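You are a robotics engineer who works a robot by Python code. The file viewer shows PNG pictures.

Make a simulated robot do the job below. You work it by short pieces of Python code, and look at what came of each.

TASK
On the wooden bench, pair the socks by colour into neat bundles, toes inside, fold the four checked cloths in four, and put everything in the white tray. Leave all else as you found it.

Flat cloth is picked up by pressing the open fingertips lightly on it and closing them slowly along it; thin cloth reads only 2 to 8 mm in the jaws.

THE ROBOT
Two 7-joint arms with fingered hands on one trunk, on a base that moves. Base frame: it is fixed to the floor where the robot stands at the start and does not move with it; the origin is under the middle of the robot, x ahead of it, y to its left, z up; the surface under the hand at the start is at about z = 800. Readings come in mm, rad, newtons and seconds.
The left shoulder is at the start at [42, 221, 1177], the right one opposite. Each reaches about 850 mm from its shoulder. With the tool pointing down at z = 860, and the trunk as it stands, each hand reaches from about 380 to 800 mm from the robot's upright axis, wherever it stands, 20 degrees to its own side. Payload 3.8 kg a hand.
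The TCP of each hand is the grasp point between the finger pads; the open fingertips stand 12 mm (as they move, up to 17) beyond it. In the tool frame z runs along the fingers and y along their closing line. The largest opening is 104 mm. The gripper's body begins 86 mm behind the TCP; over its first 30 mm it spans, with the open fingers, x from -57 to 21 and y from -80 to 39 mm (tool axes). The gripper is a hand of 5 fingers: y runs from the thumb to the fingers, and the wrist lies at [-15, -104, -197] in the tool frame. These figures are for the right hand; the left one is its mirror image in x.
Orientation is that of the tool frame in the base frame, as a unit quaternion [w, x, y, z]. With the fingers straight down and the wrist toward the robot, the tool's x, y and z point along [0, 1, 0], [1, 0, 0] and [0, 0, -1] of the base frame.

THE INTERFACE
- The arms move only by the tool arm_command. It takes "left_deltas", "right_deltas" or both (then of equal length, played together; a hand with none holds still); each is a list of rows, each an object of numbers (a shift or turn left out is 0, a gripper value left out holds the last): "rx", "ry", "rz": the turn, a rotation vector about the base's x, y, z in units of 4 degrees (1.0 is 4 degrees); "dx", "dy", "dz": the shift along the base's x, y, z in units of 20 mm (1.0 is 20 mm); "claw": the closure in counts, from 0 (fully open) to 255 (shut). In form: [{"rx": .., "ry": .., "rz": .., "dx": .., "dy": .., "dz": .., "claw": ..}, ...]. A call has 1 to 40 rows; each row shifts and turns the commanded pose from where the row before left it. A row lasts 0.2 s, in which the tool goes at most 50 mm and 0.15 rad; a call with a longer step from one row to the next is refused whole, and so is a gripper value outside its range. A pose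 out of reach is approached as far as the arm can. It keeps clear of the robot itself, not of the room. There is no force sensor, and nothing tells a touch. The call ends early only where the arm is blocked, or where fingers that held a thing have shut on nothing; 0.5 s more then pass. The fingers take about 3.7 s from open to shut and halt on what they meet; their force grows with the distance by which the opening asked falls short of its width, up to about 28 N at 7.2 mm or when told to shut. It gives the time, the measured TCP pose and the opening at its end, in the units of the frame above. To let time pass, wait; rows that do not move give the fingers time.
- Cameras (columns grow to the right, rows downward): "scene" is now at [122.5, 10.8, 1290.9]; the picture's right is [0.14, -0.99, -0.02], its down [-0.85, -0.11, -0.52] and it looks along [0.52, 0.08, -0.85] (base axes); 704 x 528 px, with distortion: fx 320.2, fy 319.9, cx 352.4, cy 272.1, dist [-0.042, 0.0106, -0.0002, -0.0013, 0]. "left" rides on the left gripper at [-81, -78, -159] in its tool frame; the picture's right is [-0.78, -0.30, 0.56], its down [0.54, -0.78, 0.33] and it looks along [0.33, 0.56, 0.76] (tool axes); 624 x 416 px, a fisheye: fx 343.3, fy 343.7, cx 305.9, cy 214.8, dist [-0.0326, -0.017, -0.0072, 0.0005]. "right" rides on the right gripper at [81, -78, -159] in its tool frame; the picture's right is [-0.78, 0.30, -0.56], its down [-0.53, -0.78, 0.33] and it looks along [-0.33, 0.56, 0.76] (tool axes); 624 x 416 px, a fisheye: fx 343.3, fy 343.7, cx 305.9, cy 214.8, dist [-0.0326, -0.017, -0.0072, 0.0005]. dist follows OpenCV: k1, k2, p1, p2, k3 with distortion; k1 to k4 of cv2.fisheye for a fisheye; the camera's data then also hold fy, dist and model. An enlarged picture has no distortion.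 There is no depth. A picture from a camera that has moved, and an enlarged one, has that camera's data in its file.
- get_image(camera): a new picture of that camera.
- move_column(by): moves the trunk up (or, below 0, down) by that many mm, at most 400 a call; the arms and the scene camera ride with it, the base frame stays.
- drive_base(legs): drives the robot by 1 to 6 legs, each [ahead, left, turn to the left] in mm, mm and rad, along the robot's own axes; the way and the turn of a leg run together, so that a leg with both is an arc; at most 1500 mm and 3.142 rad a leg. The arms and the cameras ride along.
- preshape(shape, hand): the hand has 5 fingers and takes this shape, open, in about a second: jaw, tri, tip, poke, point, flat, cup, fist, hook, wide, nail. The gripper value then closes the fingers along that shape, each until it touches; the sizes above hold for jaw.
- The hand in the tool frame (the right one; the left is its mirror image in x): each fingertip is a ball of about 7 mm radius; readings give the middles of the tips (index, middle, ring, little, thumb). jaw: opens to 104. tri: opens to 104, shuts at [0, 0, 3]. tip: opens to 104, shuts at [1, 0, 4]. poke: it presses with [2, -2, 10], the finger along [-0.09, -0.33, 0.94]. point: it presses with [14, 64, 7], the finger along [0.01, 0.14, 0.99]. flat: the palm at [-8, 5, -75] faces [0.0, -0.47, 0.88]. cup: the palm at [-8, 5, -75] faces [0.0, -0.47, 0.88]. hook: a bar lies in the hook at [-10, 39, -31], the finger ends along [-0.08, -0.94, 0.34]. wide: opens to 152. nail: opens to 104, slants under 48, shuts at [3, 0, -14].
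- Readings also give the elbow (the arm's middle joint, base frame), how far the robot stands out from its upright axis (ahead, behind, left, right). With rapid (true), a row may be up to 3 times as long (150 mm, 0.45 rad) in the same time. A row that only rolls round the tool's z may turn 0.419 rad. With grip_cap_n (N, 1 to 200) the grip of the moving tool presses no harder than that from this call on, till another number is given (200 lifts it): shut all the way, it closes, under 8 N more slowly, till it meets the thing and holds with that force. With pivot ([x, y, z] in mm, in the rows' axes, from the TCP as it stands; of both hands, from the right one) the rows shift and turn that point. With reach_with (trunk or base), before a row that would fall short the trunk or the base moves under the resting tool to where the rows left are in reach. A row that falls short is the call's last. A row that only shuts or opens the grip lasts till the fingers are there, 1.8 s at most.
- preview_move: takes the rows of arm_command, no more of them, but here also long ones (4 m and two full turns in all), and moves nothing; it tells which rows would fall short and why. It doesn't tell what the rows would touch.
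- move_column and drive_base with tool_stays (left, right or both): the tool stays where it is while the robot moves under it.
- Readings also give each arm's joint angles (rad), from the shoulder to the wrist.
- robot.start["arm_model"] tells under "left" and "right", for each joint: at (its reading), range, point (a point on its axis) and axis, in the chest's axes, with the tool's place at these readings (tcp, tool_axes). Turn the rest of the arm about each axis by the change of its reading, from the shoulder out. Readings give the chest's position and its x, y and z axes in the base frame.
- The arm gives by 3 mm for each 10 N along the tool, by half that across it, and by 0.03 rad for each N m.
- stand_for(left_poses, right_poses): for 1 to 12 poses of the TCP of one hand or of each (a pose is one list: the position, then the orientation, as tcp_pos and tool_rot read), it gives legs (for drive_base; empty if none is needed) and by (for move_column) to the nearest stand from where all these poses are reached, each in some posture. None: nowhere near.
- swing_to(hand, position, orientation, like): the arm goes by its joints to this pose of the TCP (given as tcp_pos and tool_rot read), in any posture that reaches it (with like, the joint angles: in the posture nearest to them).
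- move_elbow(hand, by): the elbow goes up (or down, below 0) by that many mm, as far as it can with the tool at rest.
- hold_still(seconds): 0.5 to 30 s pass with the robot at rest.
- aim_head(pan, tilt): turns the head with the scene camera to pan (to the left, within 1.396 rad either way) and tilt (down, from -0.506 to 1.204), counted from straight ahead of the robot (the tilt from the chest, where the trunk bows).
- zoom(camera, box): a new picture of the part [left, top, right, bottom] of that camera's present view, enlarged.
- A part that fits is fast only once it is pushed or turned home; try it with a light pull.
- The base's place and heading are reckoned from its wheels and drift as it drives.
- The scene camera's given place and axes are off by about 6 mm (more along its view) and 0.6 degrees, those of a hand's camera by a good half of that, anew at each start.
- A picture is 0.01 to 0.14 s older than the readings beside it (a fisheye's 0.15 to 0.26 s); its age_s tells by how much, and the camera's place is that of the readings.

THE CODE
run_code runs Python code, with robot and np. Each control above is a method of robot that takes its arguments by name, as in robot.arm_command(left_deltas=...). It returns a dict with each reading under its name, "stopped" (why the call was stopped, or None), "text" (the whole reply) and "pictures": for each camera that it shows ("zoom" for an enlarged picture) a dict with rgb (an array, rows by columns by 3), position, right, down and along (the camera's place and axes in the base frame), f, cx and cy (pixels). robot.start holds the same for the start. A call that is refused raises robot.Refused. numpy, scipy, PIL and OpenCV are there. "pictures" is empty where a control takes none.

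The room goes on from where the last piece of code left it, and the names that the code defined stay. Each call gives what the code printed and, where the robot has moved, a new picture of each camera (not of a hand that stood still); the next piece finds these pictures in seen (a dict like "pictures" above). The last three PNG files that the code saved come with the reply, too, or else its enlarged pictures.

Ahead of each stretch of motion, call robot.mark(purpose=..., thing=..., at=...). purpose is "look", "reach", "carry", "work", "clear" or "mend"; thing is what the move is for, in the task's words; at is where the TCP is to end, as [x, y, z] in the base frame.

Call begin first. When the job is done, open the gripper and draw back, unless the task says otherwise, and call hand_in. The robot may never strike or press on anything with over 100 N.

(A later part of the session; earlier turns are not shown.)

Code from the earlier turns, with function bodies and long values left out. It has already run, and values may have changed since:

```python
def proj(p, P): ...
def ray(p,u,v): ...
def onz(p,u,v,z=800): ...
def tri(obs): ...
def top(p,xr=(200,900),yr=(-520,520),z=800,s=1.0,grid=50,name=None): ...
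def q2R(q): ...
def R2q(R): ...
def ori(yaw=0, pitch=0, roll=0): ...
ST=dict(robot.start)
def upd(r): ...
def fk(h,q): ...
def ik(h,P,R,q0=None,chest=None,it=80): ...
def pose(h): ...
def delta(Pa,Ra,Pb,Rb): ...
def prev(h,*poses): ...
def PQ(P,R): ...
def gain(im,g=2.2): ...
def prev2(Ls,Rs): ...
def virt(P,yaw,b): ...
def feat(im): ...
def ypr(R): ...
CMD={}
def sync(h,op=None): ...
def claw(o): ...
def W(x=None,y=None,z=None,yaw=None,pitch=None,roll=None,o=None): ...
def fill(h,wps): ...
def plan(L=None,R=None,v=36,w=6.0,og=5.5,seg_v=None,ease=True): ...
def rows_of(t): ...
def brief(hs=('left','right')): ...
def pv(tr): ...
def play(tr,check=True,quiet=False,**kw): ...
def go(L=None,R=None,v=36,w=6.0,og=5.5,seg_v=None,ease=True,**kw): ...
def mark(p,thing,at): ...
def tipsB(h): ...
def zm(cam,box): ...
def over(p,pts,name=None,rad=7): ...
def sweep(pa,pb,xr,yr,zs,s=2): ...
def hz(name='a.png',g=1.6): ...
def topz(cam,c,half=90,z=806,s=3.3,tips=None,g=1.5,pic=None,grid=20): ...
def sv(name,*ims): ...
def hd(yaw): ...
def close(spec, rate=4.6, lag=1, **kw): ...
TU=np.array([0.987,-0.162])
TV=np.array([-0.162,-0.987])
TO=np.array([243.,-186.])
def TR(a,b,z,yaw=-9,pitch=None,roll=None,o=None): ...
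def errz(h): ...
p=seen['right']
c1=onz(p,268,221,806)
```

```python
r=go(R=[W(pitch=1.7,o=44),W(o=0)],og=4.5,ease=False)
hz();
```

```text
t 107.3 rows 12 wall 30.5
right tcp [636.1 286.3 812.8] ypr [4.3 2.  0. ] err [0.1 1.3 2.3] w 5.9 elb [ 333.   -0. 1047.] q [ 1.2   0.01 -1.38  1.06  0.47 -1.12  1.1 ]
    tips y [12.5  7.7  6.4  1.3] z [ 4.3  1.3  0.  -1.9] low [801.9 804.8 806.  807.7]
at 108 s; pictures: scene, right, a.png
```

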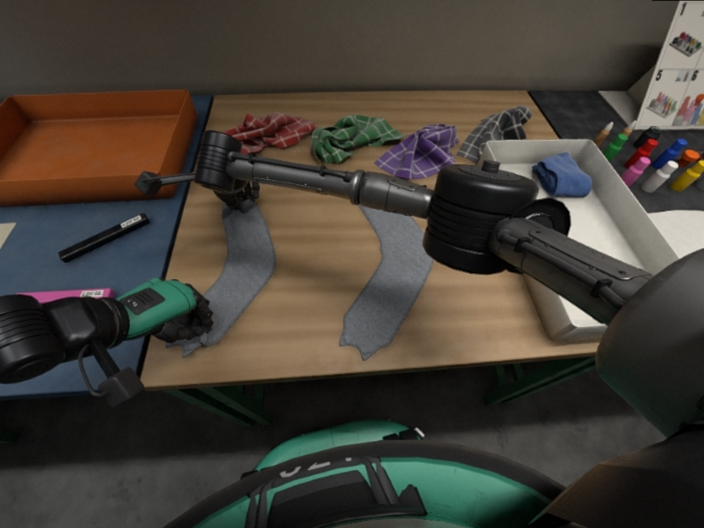

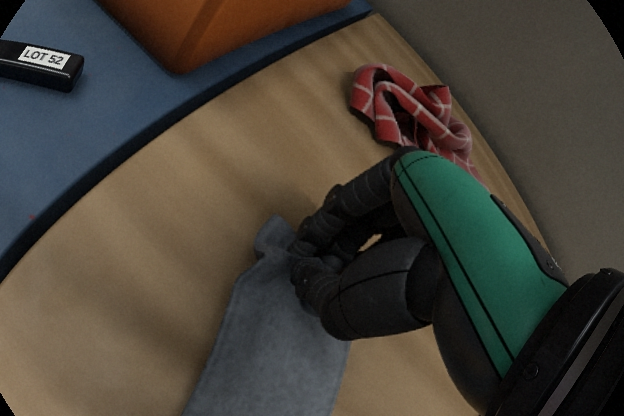

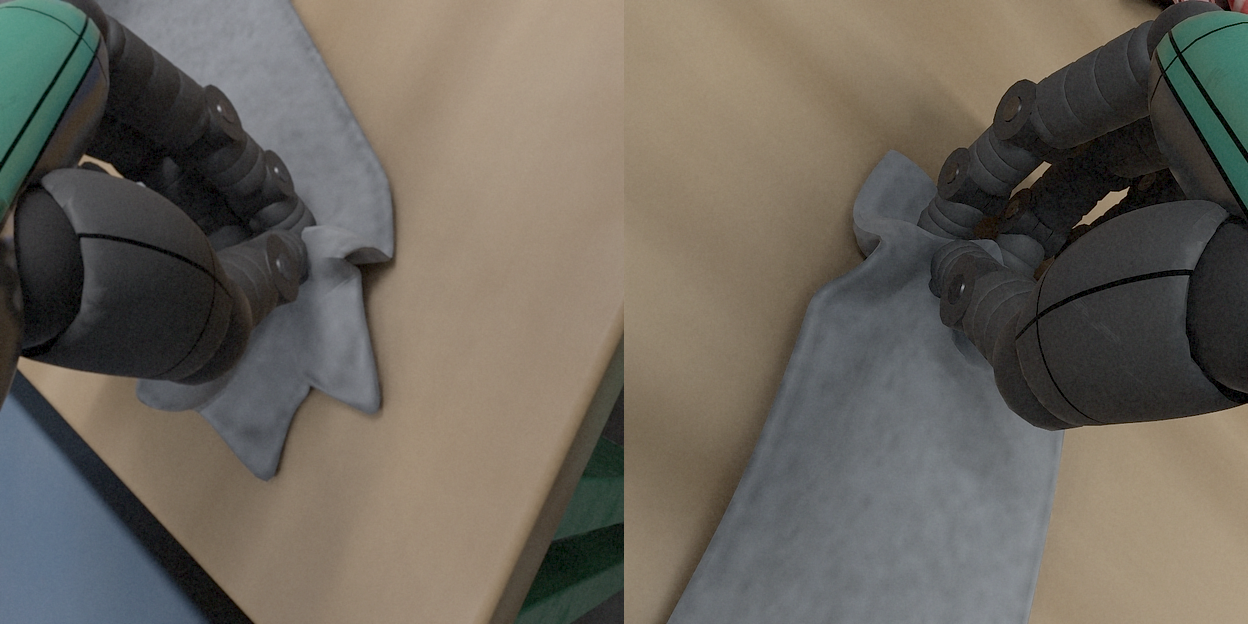

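```python
mark('carry','grey sock',(607,8,822))
r=go(L=[W(385,352,870,-46,0.8),W(372,250,945,-45),W(340,70,950),W(334,17,912),W(341,49,866),W(344,69,819)],
     R=[W(636,280,874,5,1.5),W(628,185,950,7),W(603,9,955,8),W(597,-44,916),W(604,-12,870),W(607,8,823)],seg_v=[22,32,34,24,20,18])
sv('a.png',topz('left',(380,40),half=130,s=2.4,z=804,tips=tipsB('left')),topz('right',(570,10),half=130,s=2.4,z=808,tips=tipsB('right')))
```

```text
t 112.5 rows 22 wall 48.7
left tcp [344.3  69.4 818.5] ypr [-45.    0.7  -0.3] err [ 0.3  0.4 -0.5] w 0.8 elb [ 334.  478. 1060.] q [ 1.28  0.31 -1.78  2.06  0.48 -1.17  1.19]
    tips y [10.4  5.6  2.1  0.8] z [5.  3.4 0.9 0. ] low [806.7 808.1 810.5 811.5]
right tcp [608.2   8.6 823.6] ypr [8.2 1.6 0. ] err [1.2 0.6 0.6] w 3.0 elb [ 246. -226. 1055.] q [ 1.02  0.85 -1.17  1.68  0.69 -0.97  0.77]
    tips y [11.3  6.5  2.3  3.4] z [ 4.2  2.4  0.3 -2.3] low [812.7 814.4 816.3 819. ]
at 113 s; pictures: scene, right, left, a.png
```

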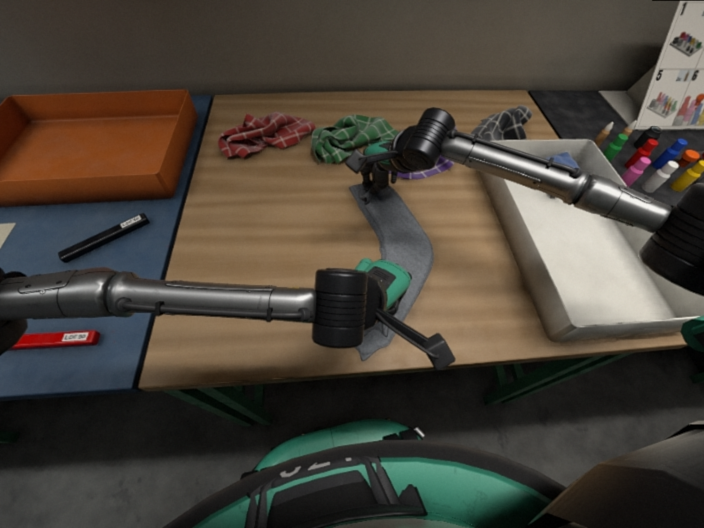

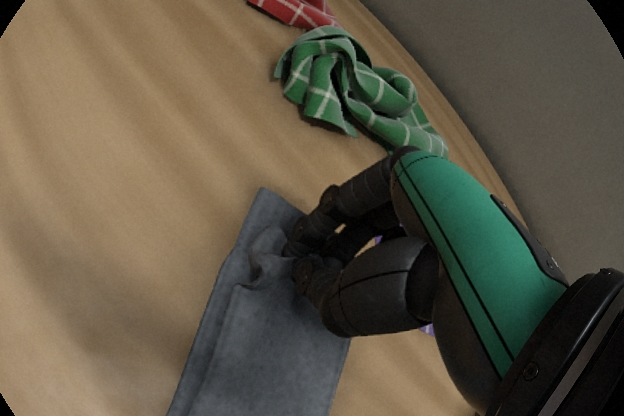

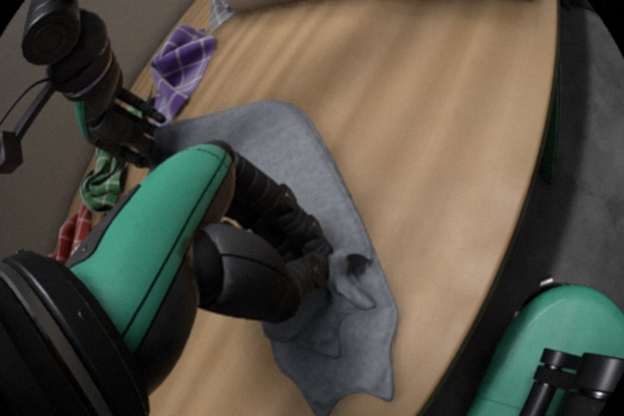

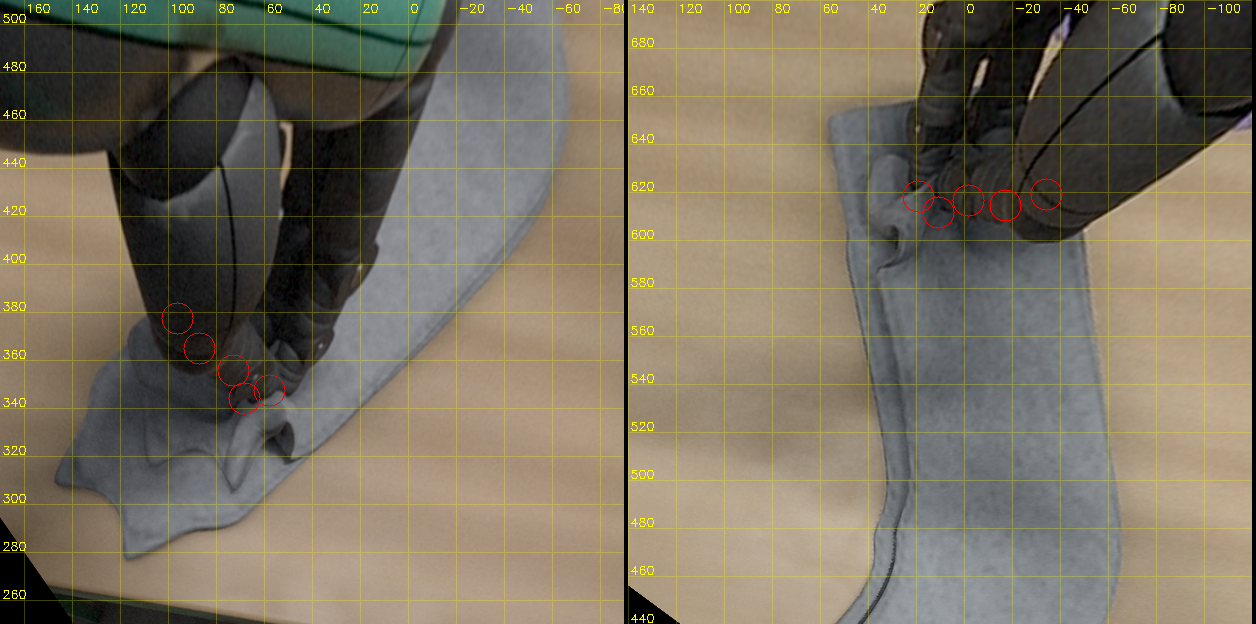

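```python
def spread(spec,o1,rate=4.6,lag=1,zs=None,pre=2,**kw):
    n=int(np.ceil(o1/rate)); tr={}
    for h,k in spec.items():
        c=CMD[h].copy(); rowsl=[c.copy()]
        if zs and h in zs:
            for i in range(pre):
                d=c.copy(); d[2]=c[2]+(zs[h]-c[2])*(i+1)/pre; rowsl.append(d)
            c=rowsl[-1].copy()
        for i in range(1,n+lag+1):
            d=c.copy(); d[6]=8+(o1-8)*min(1,i/n); f=np.clip((i-lag)/n,0,1)
            d[:3]=c[:3]-hd(c[3])*k*0.5*(o1-3)*f; rowsl.append(d)
        tr[h]=np.array(rowsl)
    return play(tr,**kw)
mark('clear','grey sock',(630,12,814))
r=spread({'left':1,'right':-1},44,zs={'left':811,'right':814})
sv('a.png',topz('left',(340,80),half=90,s=3.3,z=804,tips=tipsB('left')),topz('right',(620,10),half=90,s=3.3,z=808,tips=tipsB('right')))
```

```text
t 116.0 rows 13 wall 53.9
left tcp [330.1  82.1 813.1] ypr [-45.    0.8  -0.4] err [ 0.6 -1.4  2.1] w 44.0 elb [ 330.  488. 1058.] q [ 1.27  0.35 -1.81  2.12  0.43 -1.18  1.23]
    tips y [ 29.7  28.7  29.3 -28.3] z [ 3.6  3.7 -0.6  1.3] low [803.  802.8 807.  804.4]
right tcp [626.8  12.6 816.6] ypr [8.1 1.3 0.1] err [-0.5  1.7  2.6] w 47.2 elb [ 260. -213. 1054.] q [ 1.06  0.79 -1.2   1.57  0.71 -0.94  0.74]
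    tips y [ 29.1  28.4  30.6 -35.3] z [ 4.3  4.4 -0.1  2.9] low [806.  805.8 810.4 805.9]
at 116 s; pictures: scene, right, left, a.png
```

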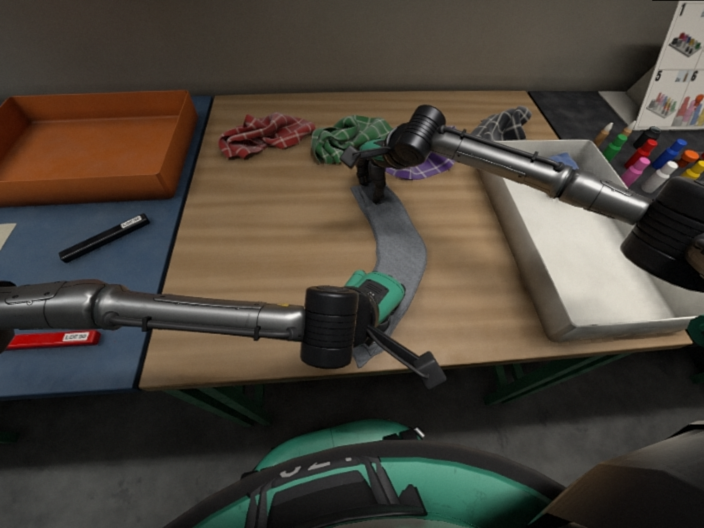

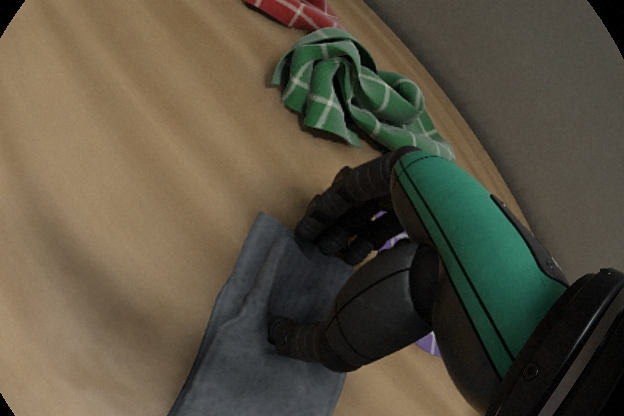

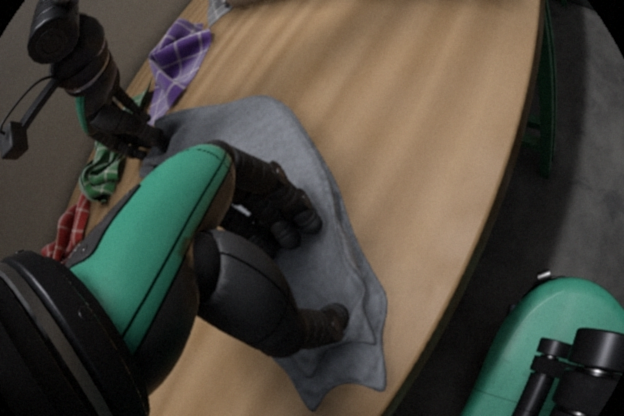

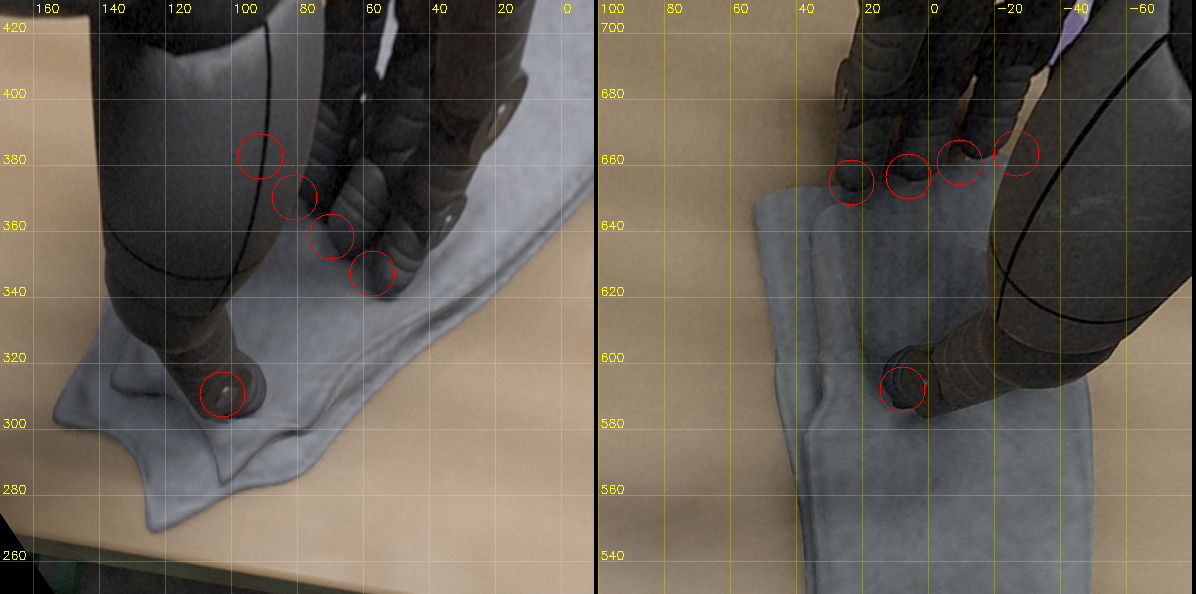

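```python
mark('reach','grey socks, toes',(340,82,811))
r=go(L=[W(329,85,824),W(327,96,826,-46,1.6,0,58),W(z=818),W(z=809.5)],R=[W(626,10,840),W(590,-80,915),W(545,-170,940,0,5),W(535,-195,945,-3,8,0,48)],seg_v=[12,36,30,9])
r=close({'left':0.7},lag=2)
sv('b.png',gain(zm('left',[200,150,450,400])['rgb'],1.6),topz('scene',(520,0),half=160,z=806,s=2,grid=50))
```

```text
t 119.8 rows 14 wall 28.0
left tcp [327.5  95.  812.2] ypr [-45.7   1.6   0.1] err [ 0.5 -1.   2.7] w 56.4 elb [ 325.  503. 1057.] q [ 1.26  0.4  -1.82  2.16  0.39 -1.17  1.21]
    tips y [ 35.6  35.3  36.7 -36.9] z [4.1 3.1 0.  2.8] low [802.1 803.1 806.3 801.3]
right tcp [ 535.7 -193.6  945.7] ypr [-2.7  7.9 -0.1] err [0.7 1.4 0.7] w 47.8 elb [  99. -317. 1173.] q [ 0.97  1.57 -1.01  2.02  1.   -0.78  0.74]
    tips y [ 31.   31.   30.9 -32. ] z [3.8 3.9 0.4 2.4] low [939.2 939.2 942.6 931.9]
t 123.5 rows 15 wall 52.3
left tcp [340.1  81.5 812.3] ypr [-46.3   1.9  -0.2] err [-0.  -0.9  2.8] w 10.3 elb [ 331.  492. 1060.] q [ 1.28  0.36 -1.81  2.1   0.43 -1.13  1.2 ]
    tips y [13.8 12.2  9.4 -2.6] z [3.7 3.4 0.  0.1] low [802.1 802.3 805.5 805.1]
at 124 s; pictures: scene, right, left, b.png
```

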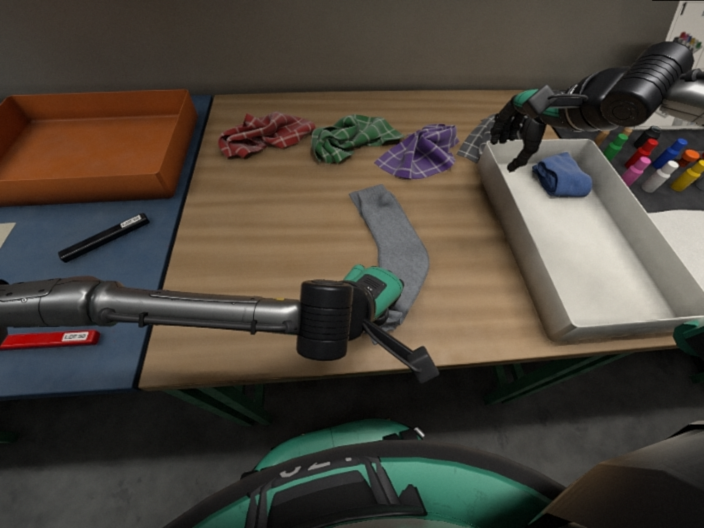

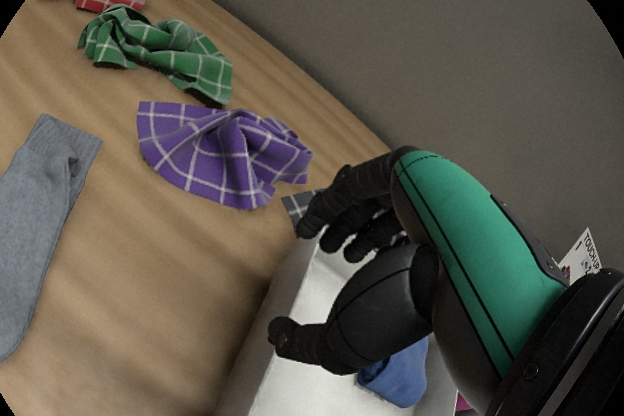

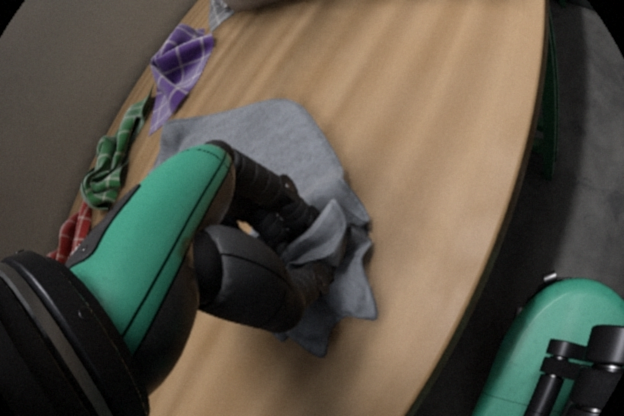

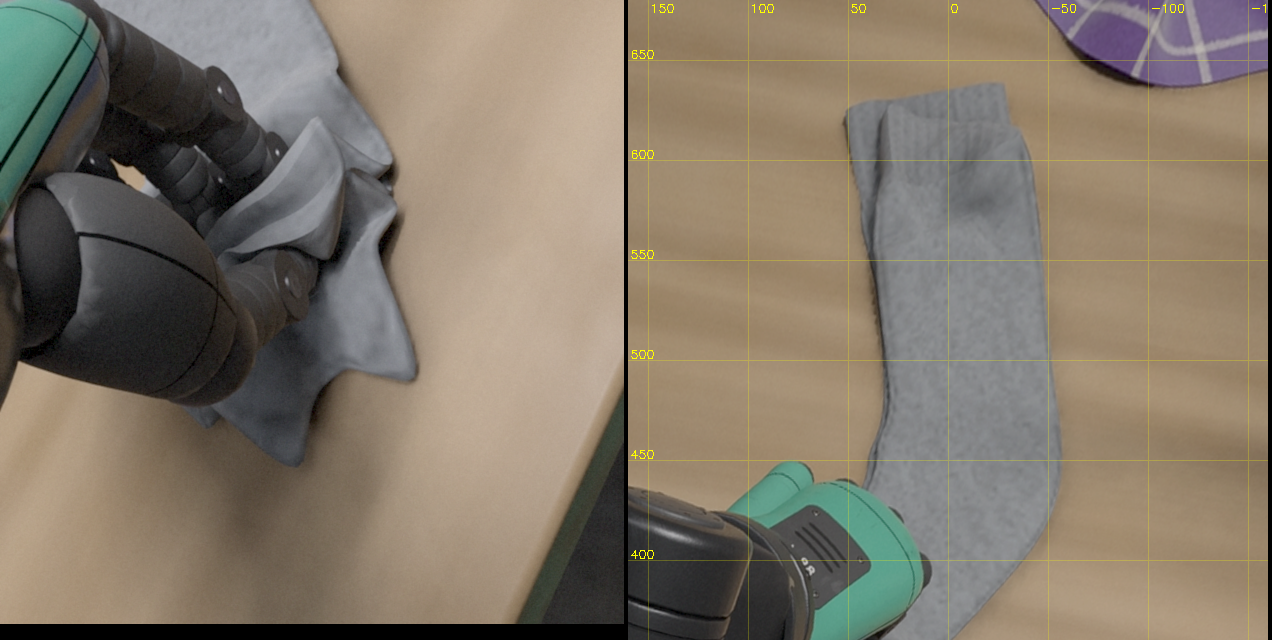

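```python
mark('work','grey socks, fold toes in',(533,-3,838))
r=go(L=[W(348,74,845),W(369,56,870,-42,1),W(399,30,900,-33,0),W(446,2,912,-18,0),W(499,-4,888,-3,0),W(533,-3,838,4,0)],seg_v=[15,20,22,22,22,20])
sv('b.png',topz('scene',(520,0),half=140,z=808,s=2.2,grid=50),gain(zm('right',[0,80,260,380])['rgb'],1.5))
```

```text
t 127.2 rows 16 wall 45.5
left tcp [533.5  -3.  838. ] ypr [ 3.7 -0.2  0. ] err [ 0.5  0.  -0. ] w 5.4 elb [ 330.  316. 1082.] q [ 1.33 -0.25 -1.61  1.08  0.6  -1.39  1.52]
    tips y [13.8 13.1  5.6 -1.2] z [ 3.6  3.5  0.6 -1. ] low [827.4 827.5 830.4 832. ]
at 127 s; pictures: scene, left, b.png
```

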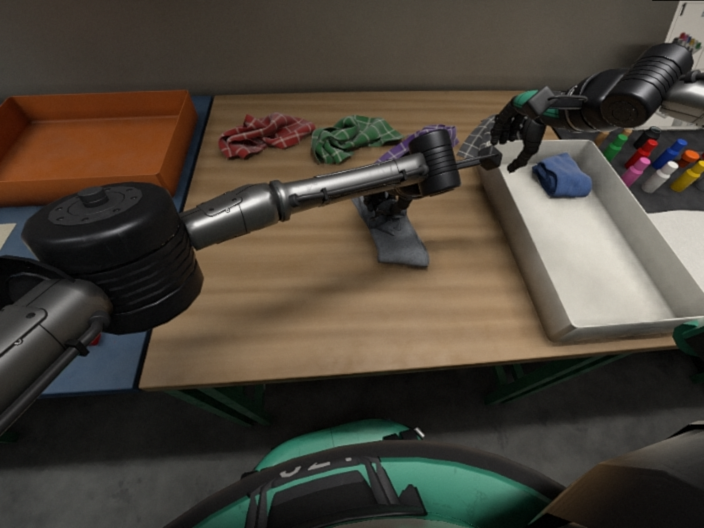

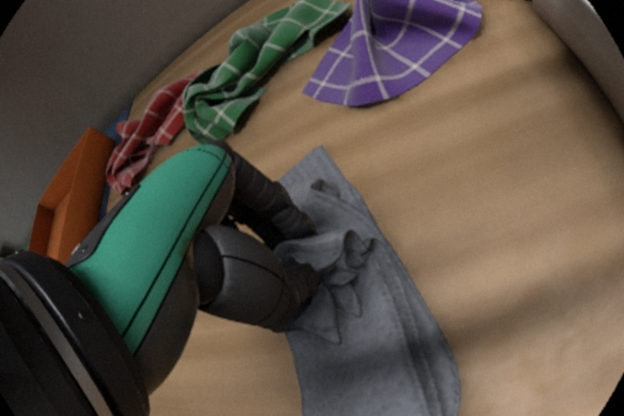

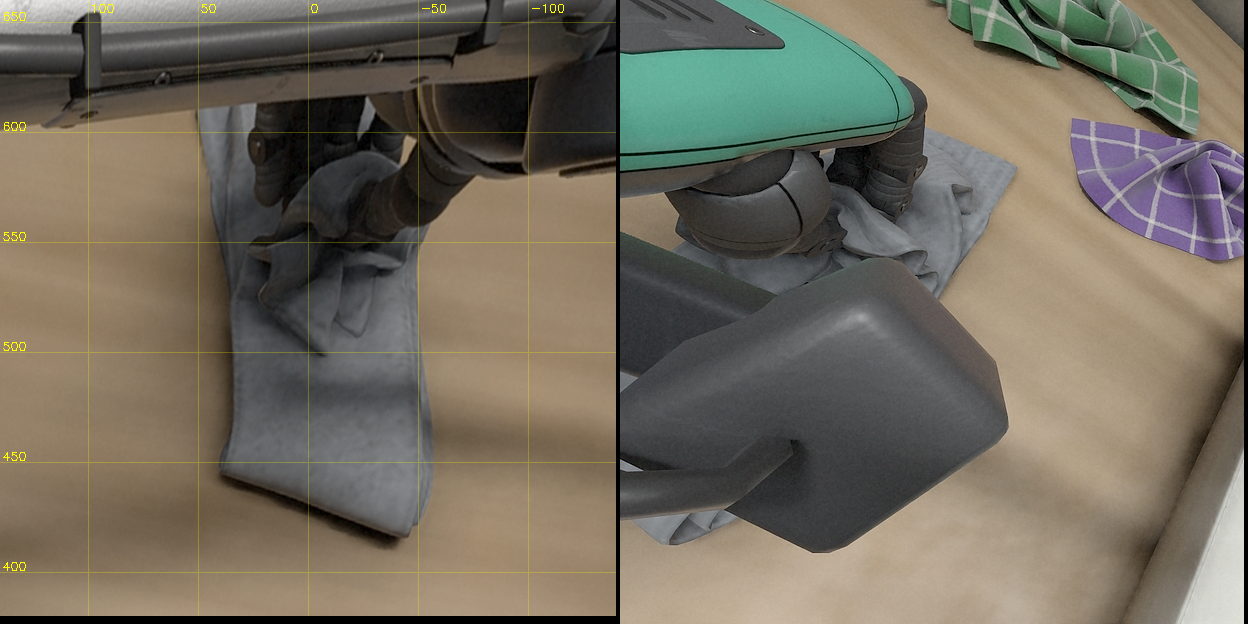

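```python
mark('clear','grey socks',(520,300,930))
r=go(L=[W(533,-3,834,o=14),W(533,-3,841,o=36),W(530,15,890,4,0,0,42),W(520,170,925,-5),W(520,330,935,-10)],seg_v=[None,None,25,40,40],quiet=True)
mark('reach','grey socks, heel end',(455,0,816))
r=go(R=[W(480,-70,915,-12,7,0,42),W(438,6,852,-20,6.5,0,40)])
sv('b.png',topz('right',(480,0),half=100,z=810,s=3,tips=tipsB('right')),topz('scene',(520,0),half=140,z=808,s=2.2,grid=50))
```

```text
t 133.9 rows 8 wall 1.7
right tcp [438.2   7.4 852.6] ypr [-20.2   6.5   0.1] err [0.2 1.4 0.6] w 40.8 elb [ 190. -267. 1061.] q [ 0.85  1.06 -1.26  2.38  0.24 -1.58  1.62]
    tips y [ 27.3  26.9  27.8 -27.9] z [ 4.1  3.7 -0.1  3.2] low [844.6 844.9 848.8 839.3]
at 134 s; pictures: scene, right, left, b.png
```

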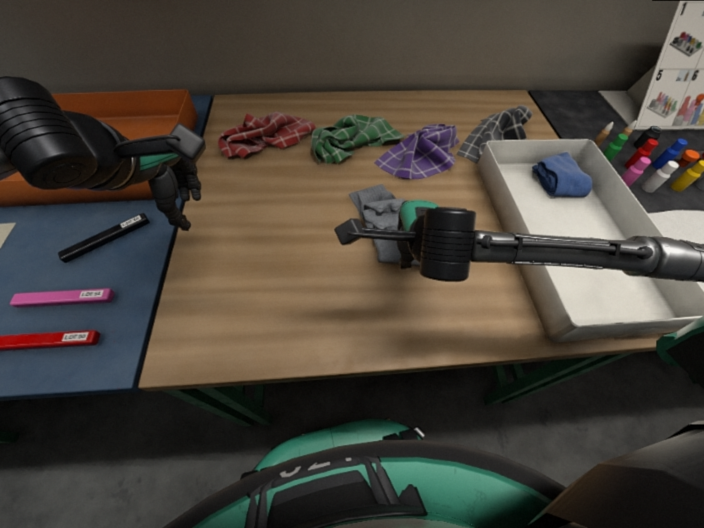

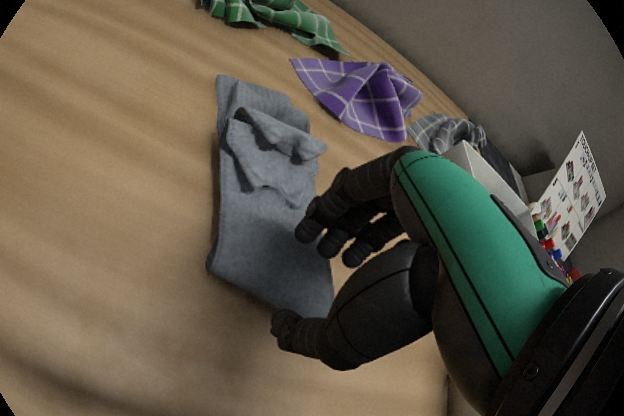

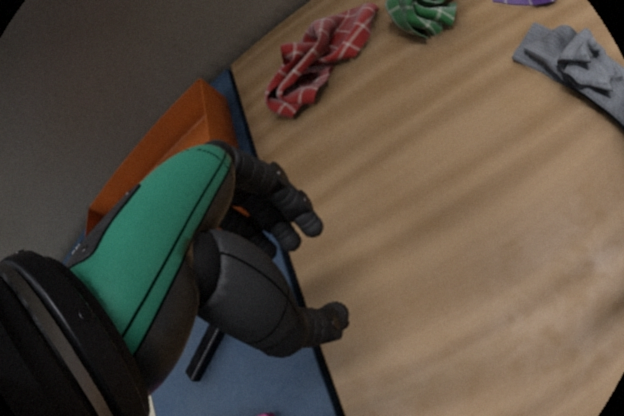

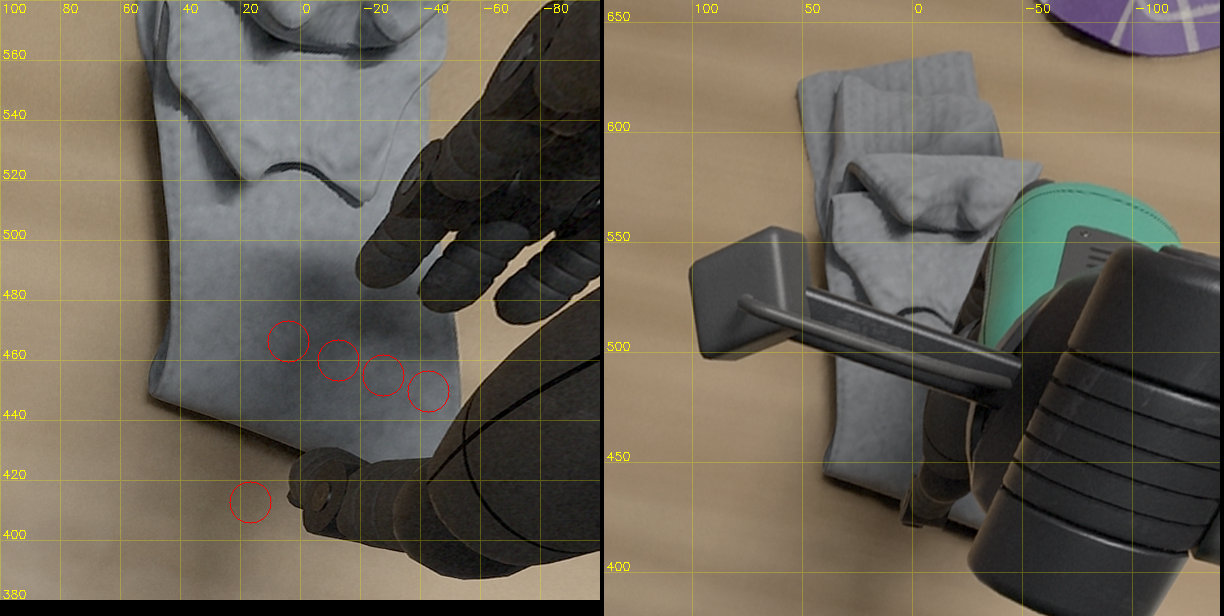

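```python
r=go(R=[W(444,5,826),W(444,5,813.5)],seg_v=[18,8])
r=close({'right':1})
if ST['right_gripper_width']>6:
    mark('work','grey socks, fold over the toes',(604,12,850))
    r=go(R=[W(472,0,853,-15,3),W(511,4,886,-2,-4),W(560,8,888,10,-10),W(604,12,850,20,-14)],v=20)
sv('b.png',topz('scene',(570,0),half=120,z=815,s=2.5,grid=50),gain(zm('right',[150,150,420,416])['rgb'],1.5))
```

```text
t 135.0 rows 5 wall 7.1
right tcp [444.4   6.5 817.1] ypr [-20.2   6.8   0.1] err [0.4 1.5 3.6] w 40.8 elb [ 187. -262. 1048.] q [ 0.8   1.04 -1.3   2.29  0.16 -1.5   1.64]
    tips y [ 27.3  26.2  27.8 -27.9] z [ 4.1  3.5 -0.1  3.2] low [809.3 809.7 813.4 803.6]
t 137.6 rows 10 wall 34.7
right tcp [461.2   1.8 817.8] ypr [-20.    6.8   0.3] err [0.3 3.  4.3] w 10.8 elb [ 192. -261. 1053.] q [ 0.84  1.03 -1.3   2.25  0.19 -1.46  1.62]
    tips y [14.  12.3  8.8 -3.9] z [3.5 3.2 0.3 0.8] low [809.  809.  811.4 809.6]
t 140.7 rows 11 wall 36.2
right tcp [603.8  12.8 850.3] ypr [ 20.  -14.1  -0.2] err [-0.2  0.8  0.3] w 3.8 elb [ 284. -200. 1075.] q [ 1.19  0.73 -1.18  1.47  1.08 -1.2   0.34]
    tips y [12.8  9.3  4.6 -4.1] z [5.1 3.6 0.2 0.9] low [835.2 837.6 842.1 843.4]
at 141 s; pictures: scene, right, b.png
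```

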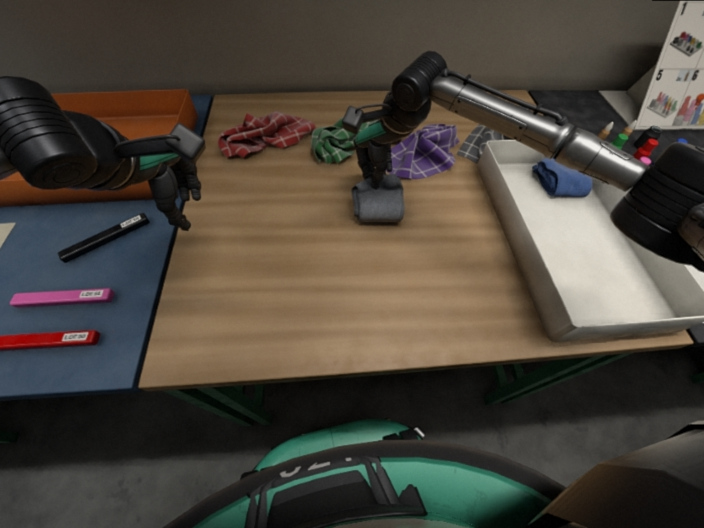

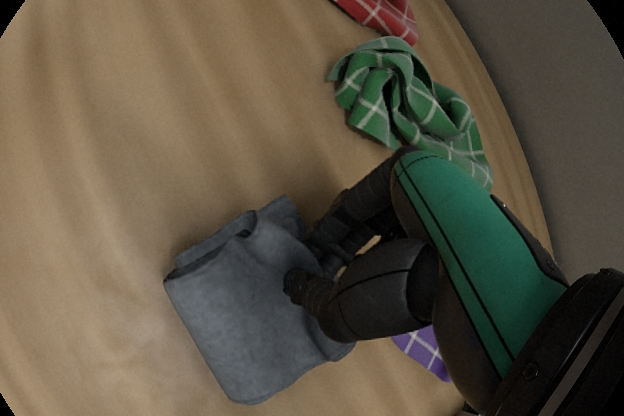

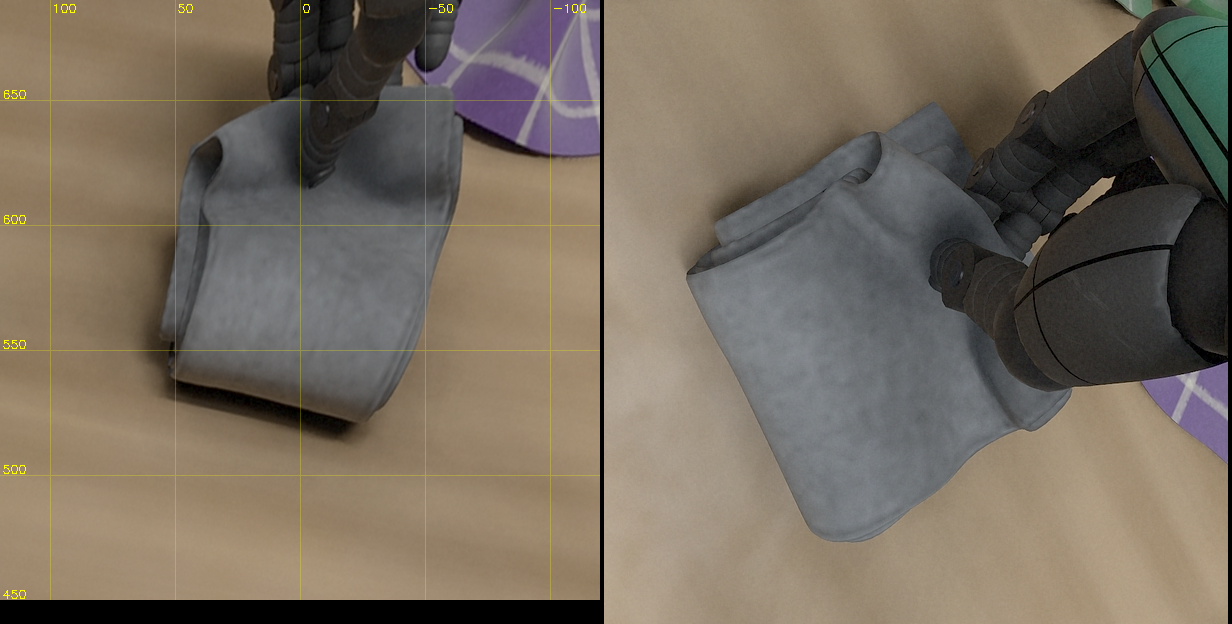

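```python
mark('reach','grey sock bundle',(562,18,824))
r=go(R=[W(607,12,843,o=12),W(612,13,847,o=36),W(604,15,888,10,-4,0,44),W(570,20,892,-5,6,0,50),W(550,24,875,-12,10,0,50)],seg_v=[None,None,25,30,25])
sv('b.png',topz('right',(580,10),half=100,z=818,s=3,tips=tipsB('right')),gain(zm('scene',[330,160,430,240])['rgb'],1.5))
```

```text
t 144.6 rows 15 wall 29.1
right tcp [549.5  25.1 875.3] ypr [-12.1   9.8   0.1] err [-0.5  1.1  0.3] w 48.6 elb [ 233. -238. 1057.] q [ 0.99  0.9  -1.2   2.07  0.33 -1.38  1.36]
    tips y [ 32.6  32.3  33.3 -32.7] z [4.1 4.6 0.2 2.3] low [869.8 869.2 873.7 860.5]
at 145 s; pictures: scene, right, b.png
```

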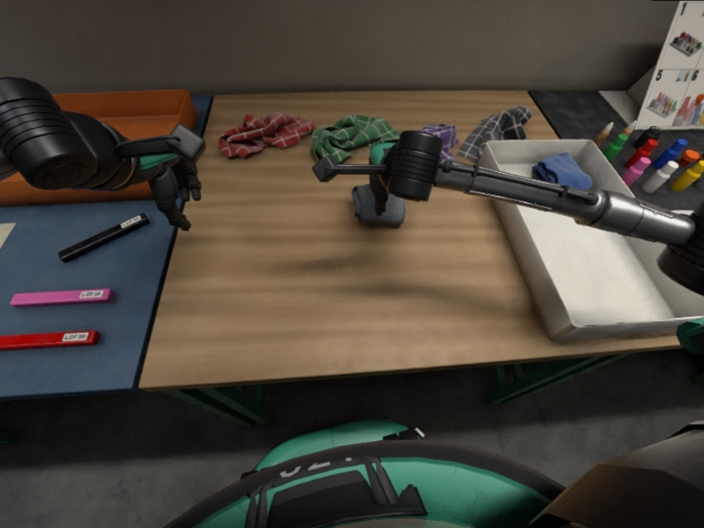

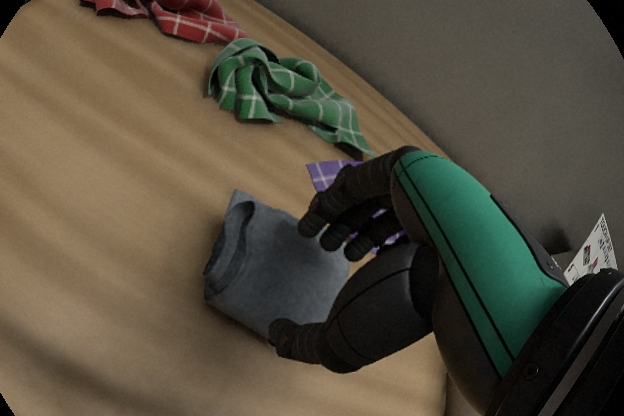

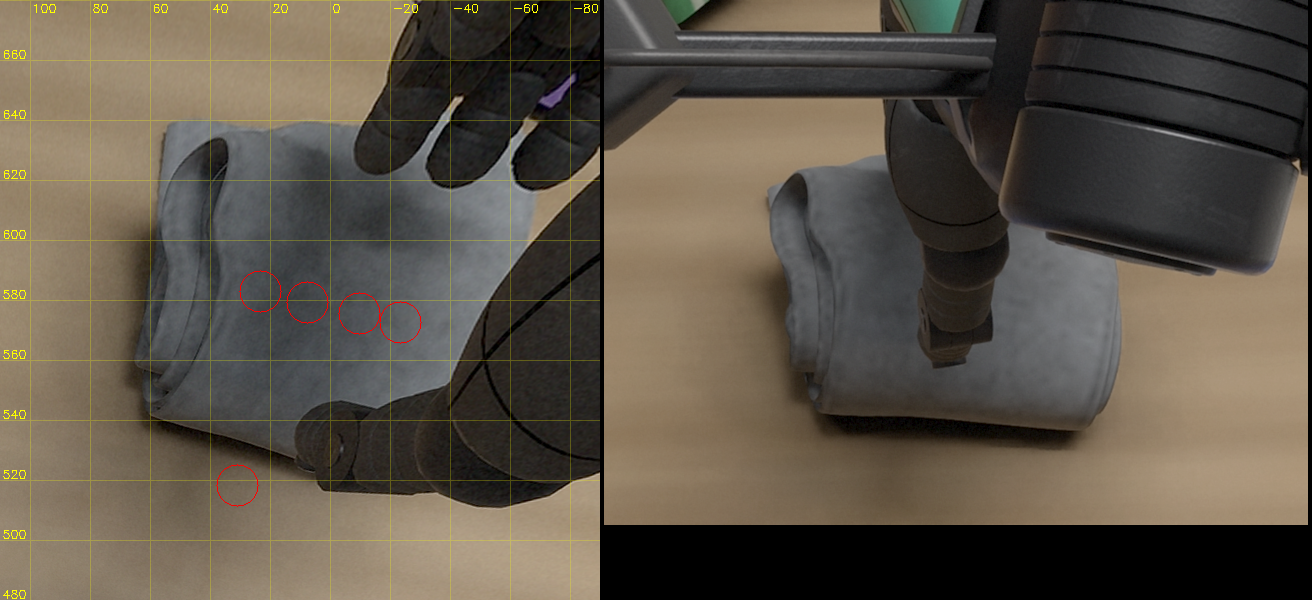

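```python
r=go(R=[W(545,13,840,-16,10),W(z=821.5)],seg_v=[22,9])
r=close({'right':0.6})
mark('carry','grey sock bundle',(570,-310,842))
r=go(R=[W(558,7,865,-16,10),W(558,-15,930,-14,10),W(565,-90,1000,-10,10)],seg_v=[15,25,30])
zr=zm('right',[150,150,420,416]); sc=robot.get_image(camera='scene')['pictures']['scene']; u,v=proj(sc,CMD['right'][:3]-[0,0,60]); zs=zm('scene',[u-80,v-60,u+80,v+60])
sv('b.png',gain(zr['rgb'],1.6),gain(zs['rgb'],1.5))
```

```text
t 146.0 rows 5 wall 14.9
right tcp [546.1  14.3 825.4] ypr [-15.8  10.3   0.1] err [1.1 1.3 3.9] w 48.9 elb [ 226. -234. 1042.] q [ 0.92  0.89 -1.26  2.    0.21 -1.34  1.46]
    tips y [ 32.6  32.3  33.3 -32.7] z [4.1 4.6 0.2 2.3] low [820.2 819.6 824.1 810.3]
t 149.0 rows 12 wall 67.0
right tcp [557.9  11.  826.6] ypr [-15.6  10.3   0.3] err [-0.4  1.8  5.1] w 17.0 elb [ 229. -232. 1043.] q [ 0.93  0.88 -1.25  1.96  0.22 -1.31  1.44]
    tips y [17.7 16.8 14.4 -4. ] z [ 4.   2.8  0.5 -1.6] low [818.8 819.8 821.6 820.5]
t 151.8 rows 11 wall 45.1
right tcp [ 565.   -89.3 1000.6] ypr [-10.    9.9  -0. ] err [0.  0.7 0.6] w 11.1 elb [ 181. -293. 1129.] q [ 1.12  1.23 -0.96  2.1   0.78 -1.27  1.03]
    tips y [17.7 15.1  9.6 -4.2] z [ 5.2  4.6  1.5 -0.2] low [991.5 991.7 993.8 993.1]
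at 152 s; pictures: scene, right, b.png
```

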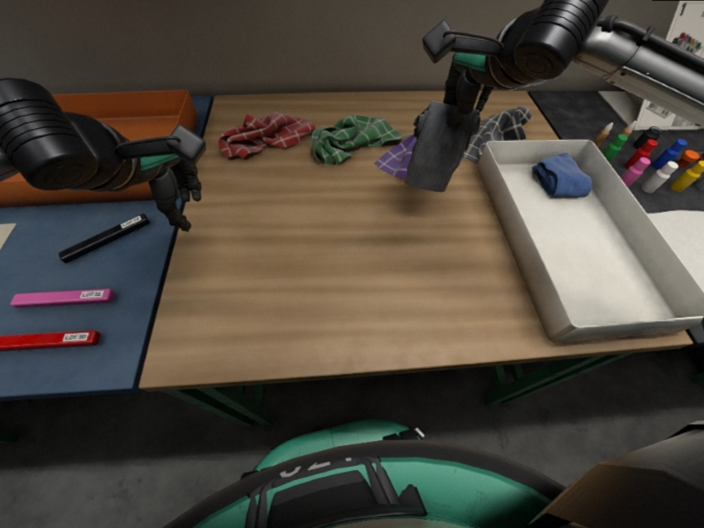

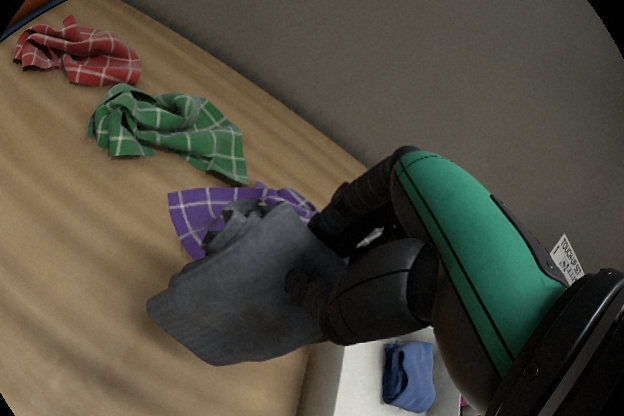

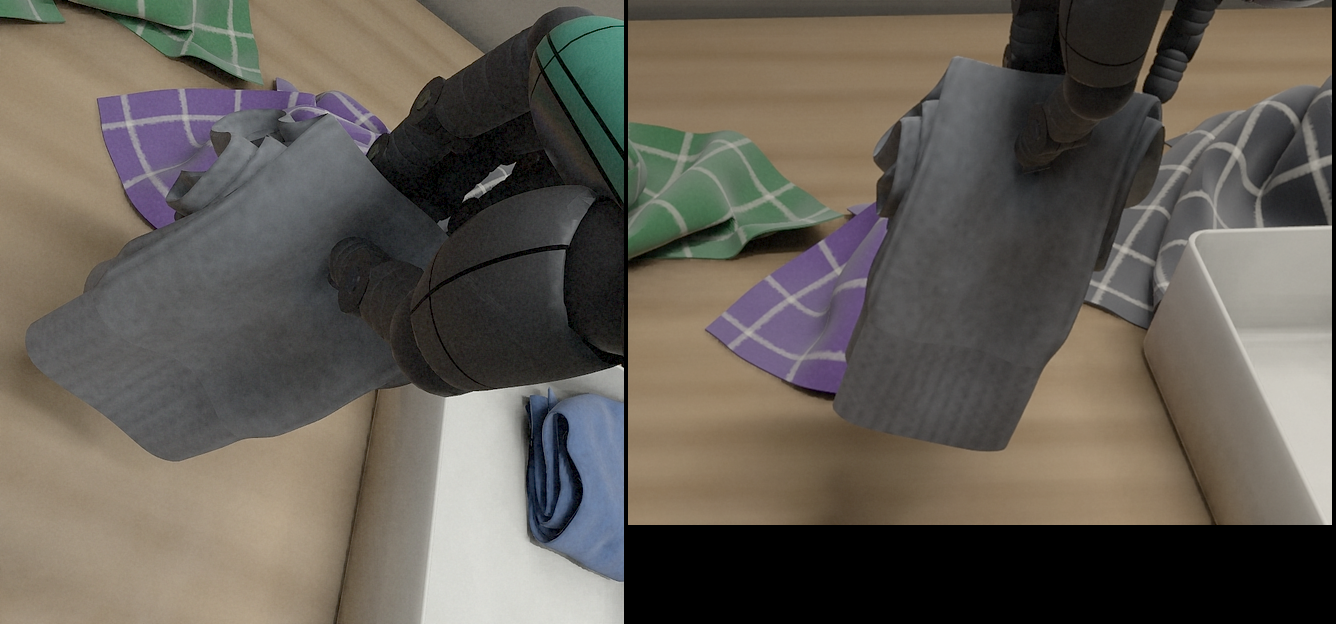

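```python
print(tri([(zr,28,335),(zs,206,410)]),tri([(zr,175,461),(zs,375,450)]),CMD['right'][:3])
def toTR(P): d=np.array(P[:2])-TO; return np.array([d@TU,d@TV]).round()
print([toTR(onz(zr,u,v,z)) for u,v,z in [(528,397,808),(527,540,812),(620,580,820)]])
print([toTR(onz(sc,u,v,z)) for u,v,z in [(532,178,808),(548,198,812),(590,195,812),(568,153,840),(486,142,865),(589,141,865),(571,328,865)]])
```

```text
(array([548.1, -25.9, 895.5]), array([4.6, 4.6])) (array([521.3, -95. , 881.4]), array([4.6, 4.6])) [ 565.  -90. 1000.]
[array([408., 137.]), array([310., 134.]), array([309., 219.])]
[array([367., 123.]), array([301., 131.]), array([305., 232.]), array([411., 212.]), array([421.,   9.]), array([419., 252.]), array([-8.,  4.])]
at 152 s; pictures: none, as the robot has not moved
```

```python
r=go(R=[TR(380,20,1008),TR(422,80,980),TR(418,82,930),TR(378,76,910),TR(332,70,876),TR(314,68,856)],seg_v=[32,25,18,16,16,14])
sc=robot.get_image(camera='scene')['pictures']['scene']; u,v=proj(sc,(560,-330,830))
sv('b.png',gain(zm('right',[150,150,420,416])['rgb'],1.6),gain(zm('scene',[u-70,v-52,u+70,v+52])['rgb'],1.5))
```

```text
t 158.1 rows 22 wall 74.2
right tcp [ 541.6 -304.   856.5] ypr [-9.1  9.9 -0. ] err [-0.3 -0.   0.5] w 10.8 elb [ 101. -316. 1161.] q [ 0.78  1.55 -1.07  1.7   0.94 -0.45  0.74]
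    tips y [18.1 15.1 10.2 -4.2] z [ 4.3  4.6  1.  -0.2] low [848.4 847.6 850.3 849. ]
at 158 s; pictures: scene, right, b.png
```

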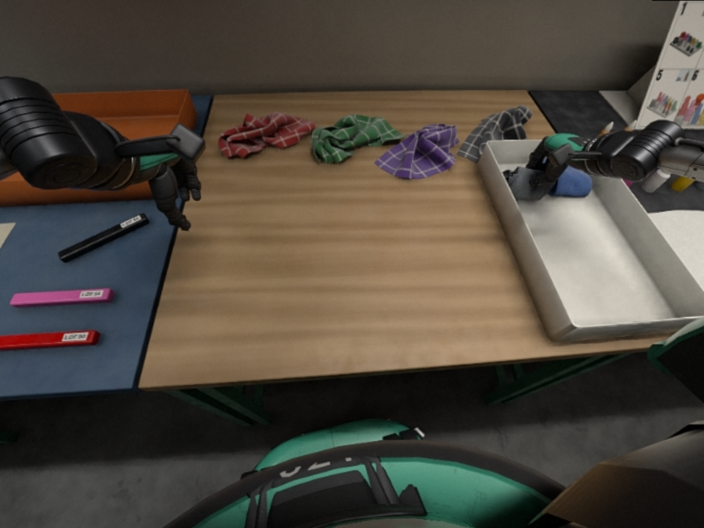

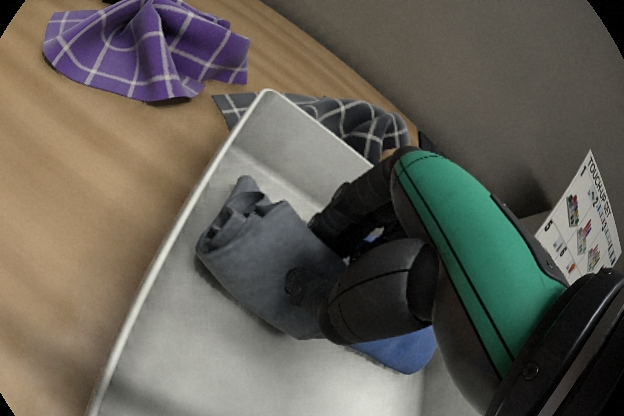

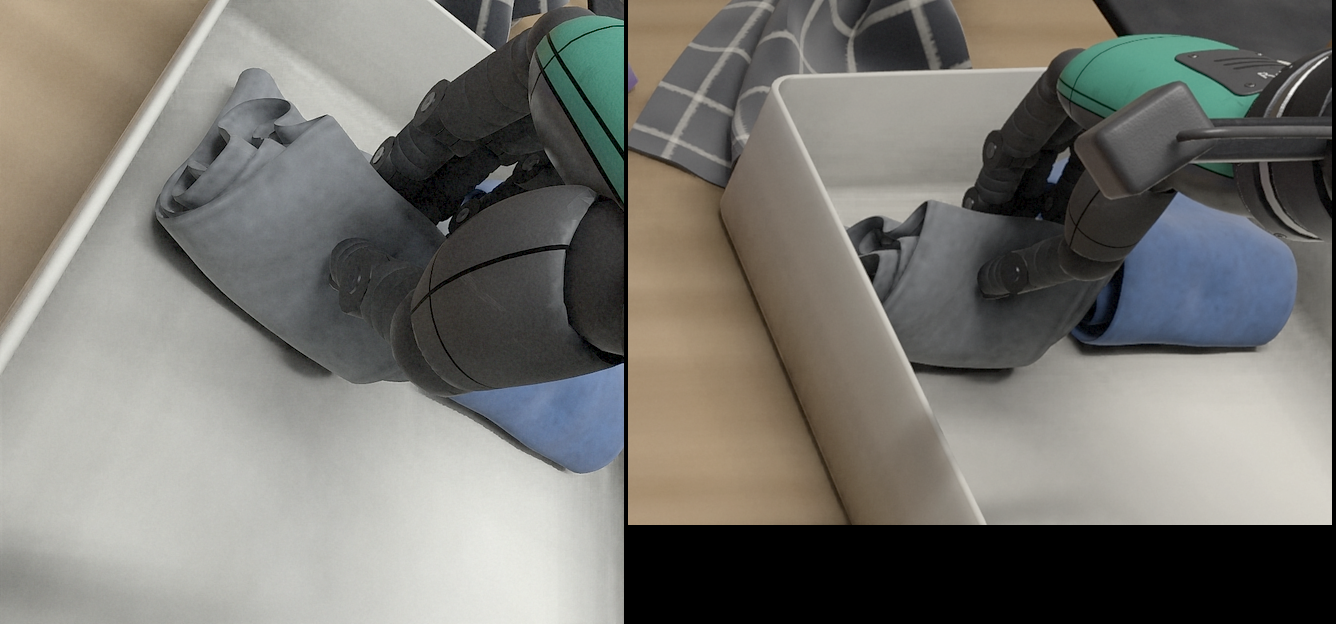

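```python
r=go(R=[TR(331,67,850,pitch=6),TR(347,66,842,pitch=2)],v=12,quiet=True)
mark('clear','grey sock bundle',(590,-200,960))
r=go(R=[TR(351,66,842,o=14),TR(357,66,848,o=36),TR(352,60,905,o=40),W(590,-215,965,-9,2,0,40)],seg_v=[None,None,22,34])
sv('b.png',gain(zm('right',[330,250,560,416])['rgb'],1.3),gain(zm('scene',[u-70,v-52,u+70,v+52])['rgb'],1.5))
```

```text
t 163.0 rows 14 wall 50.7
right tcp [ 590.2 -214.3  965. ] ypr [-9.   2.  -0.1] err [ 0.2  0.7 -0. ] w 40.0 elb [ 161. -301. 1138.] q [ 1.11  1.32 -0.96  1.73  1.08 -1.06  0.61]
    tips y [ 27.   26.6  27.2 -27.7] z [4.  3.7 0.  2.9] low [955.  955.3 959.  954.1]
at 163 s; pictures: scene, right, b.png
```

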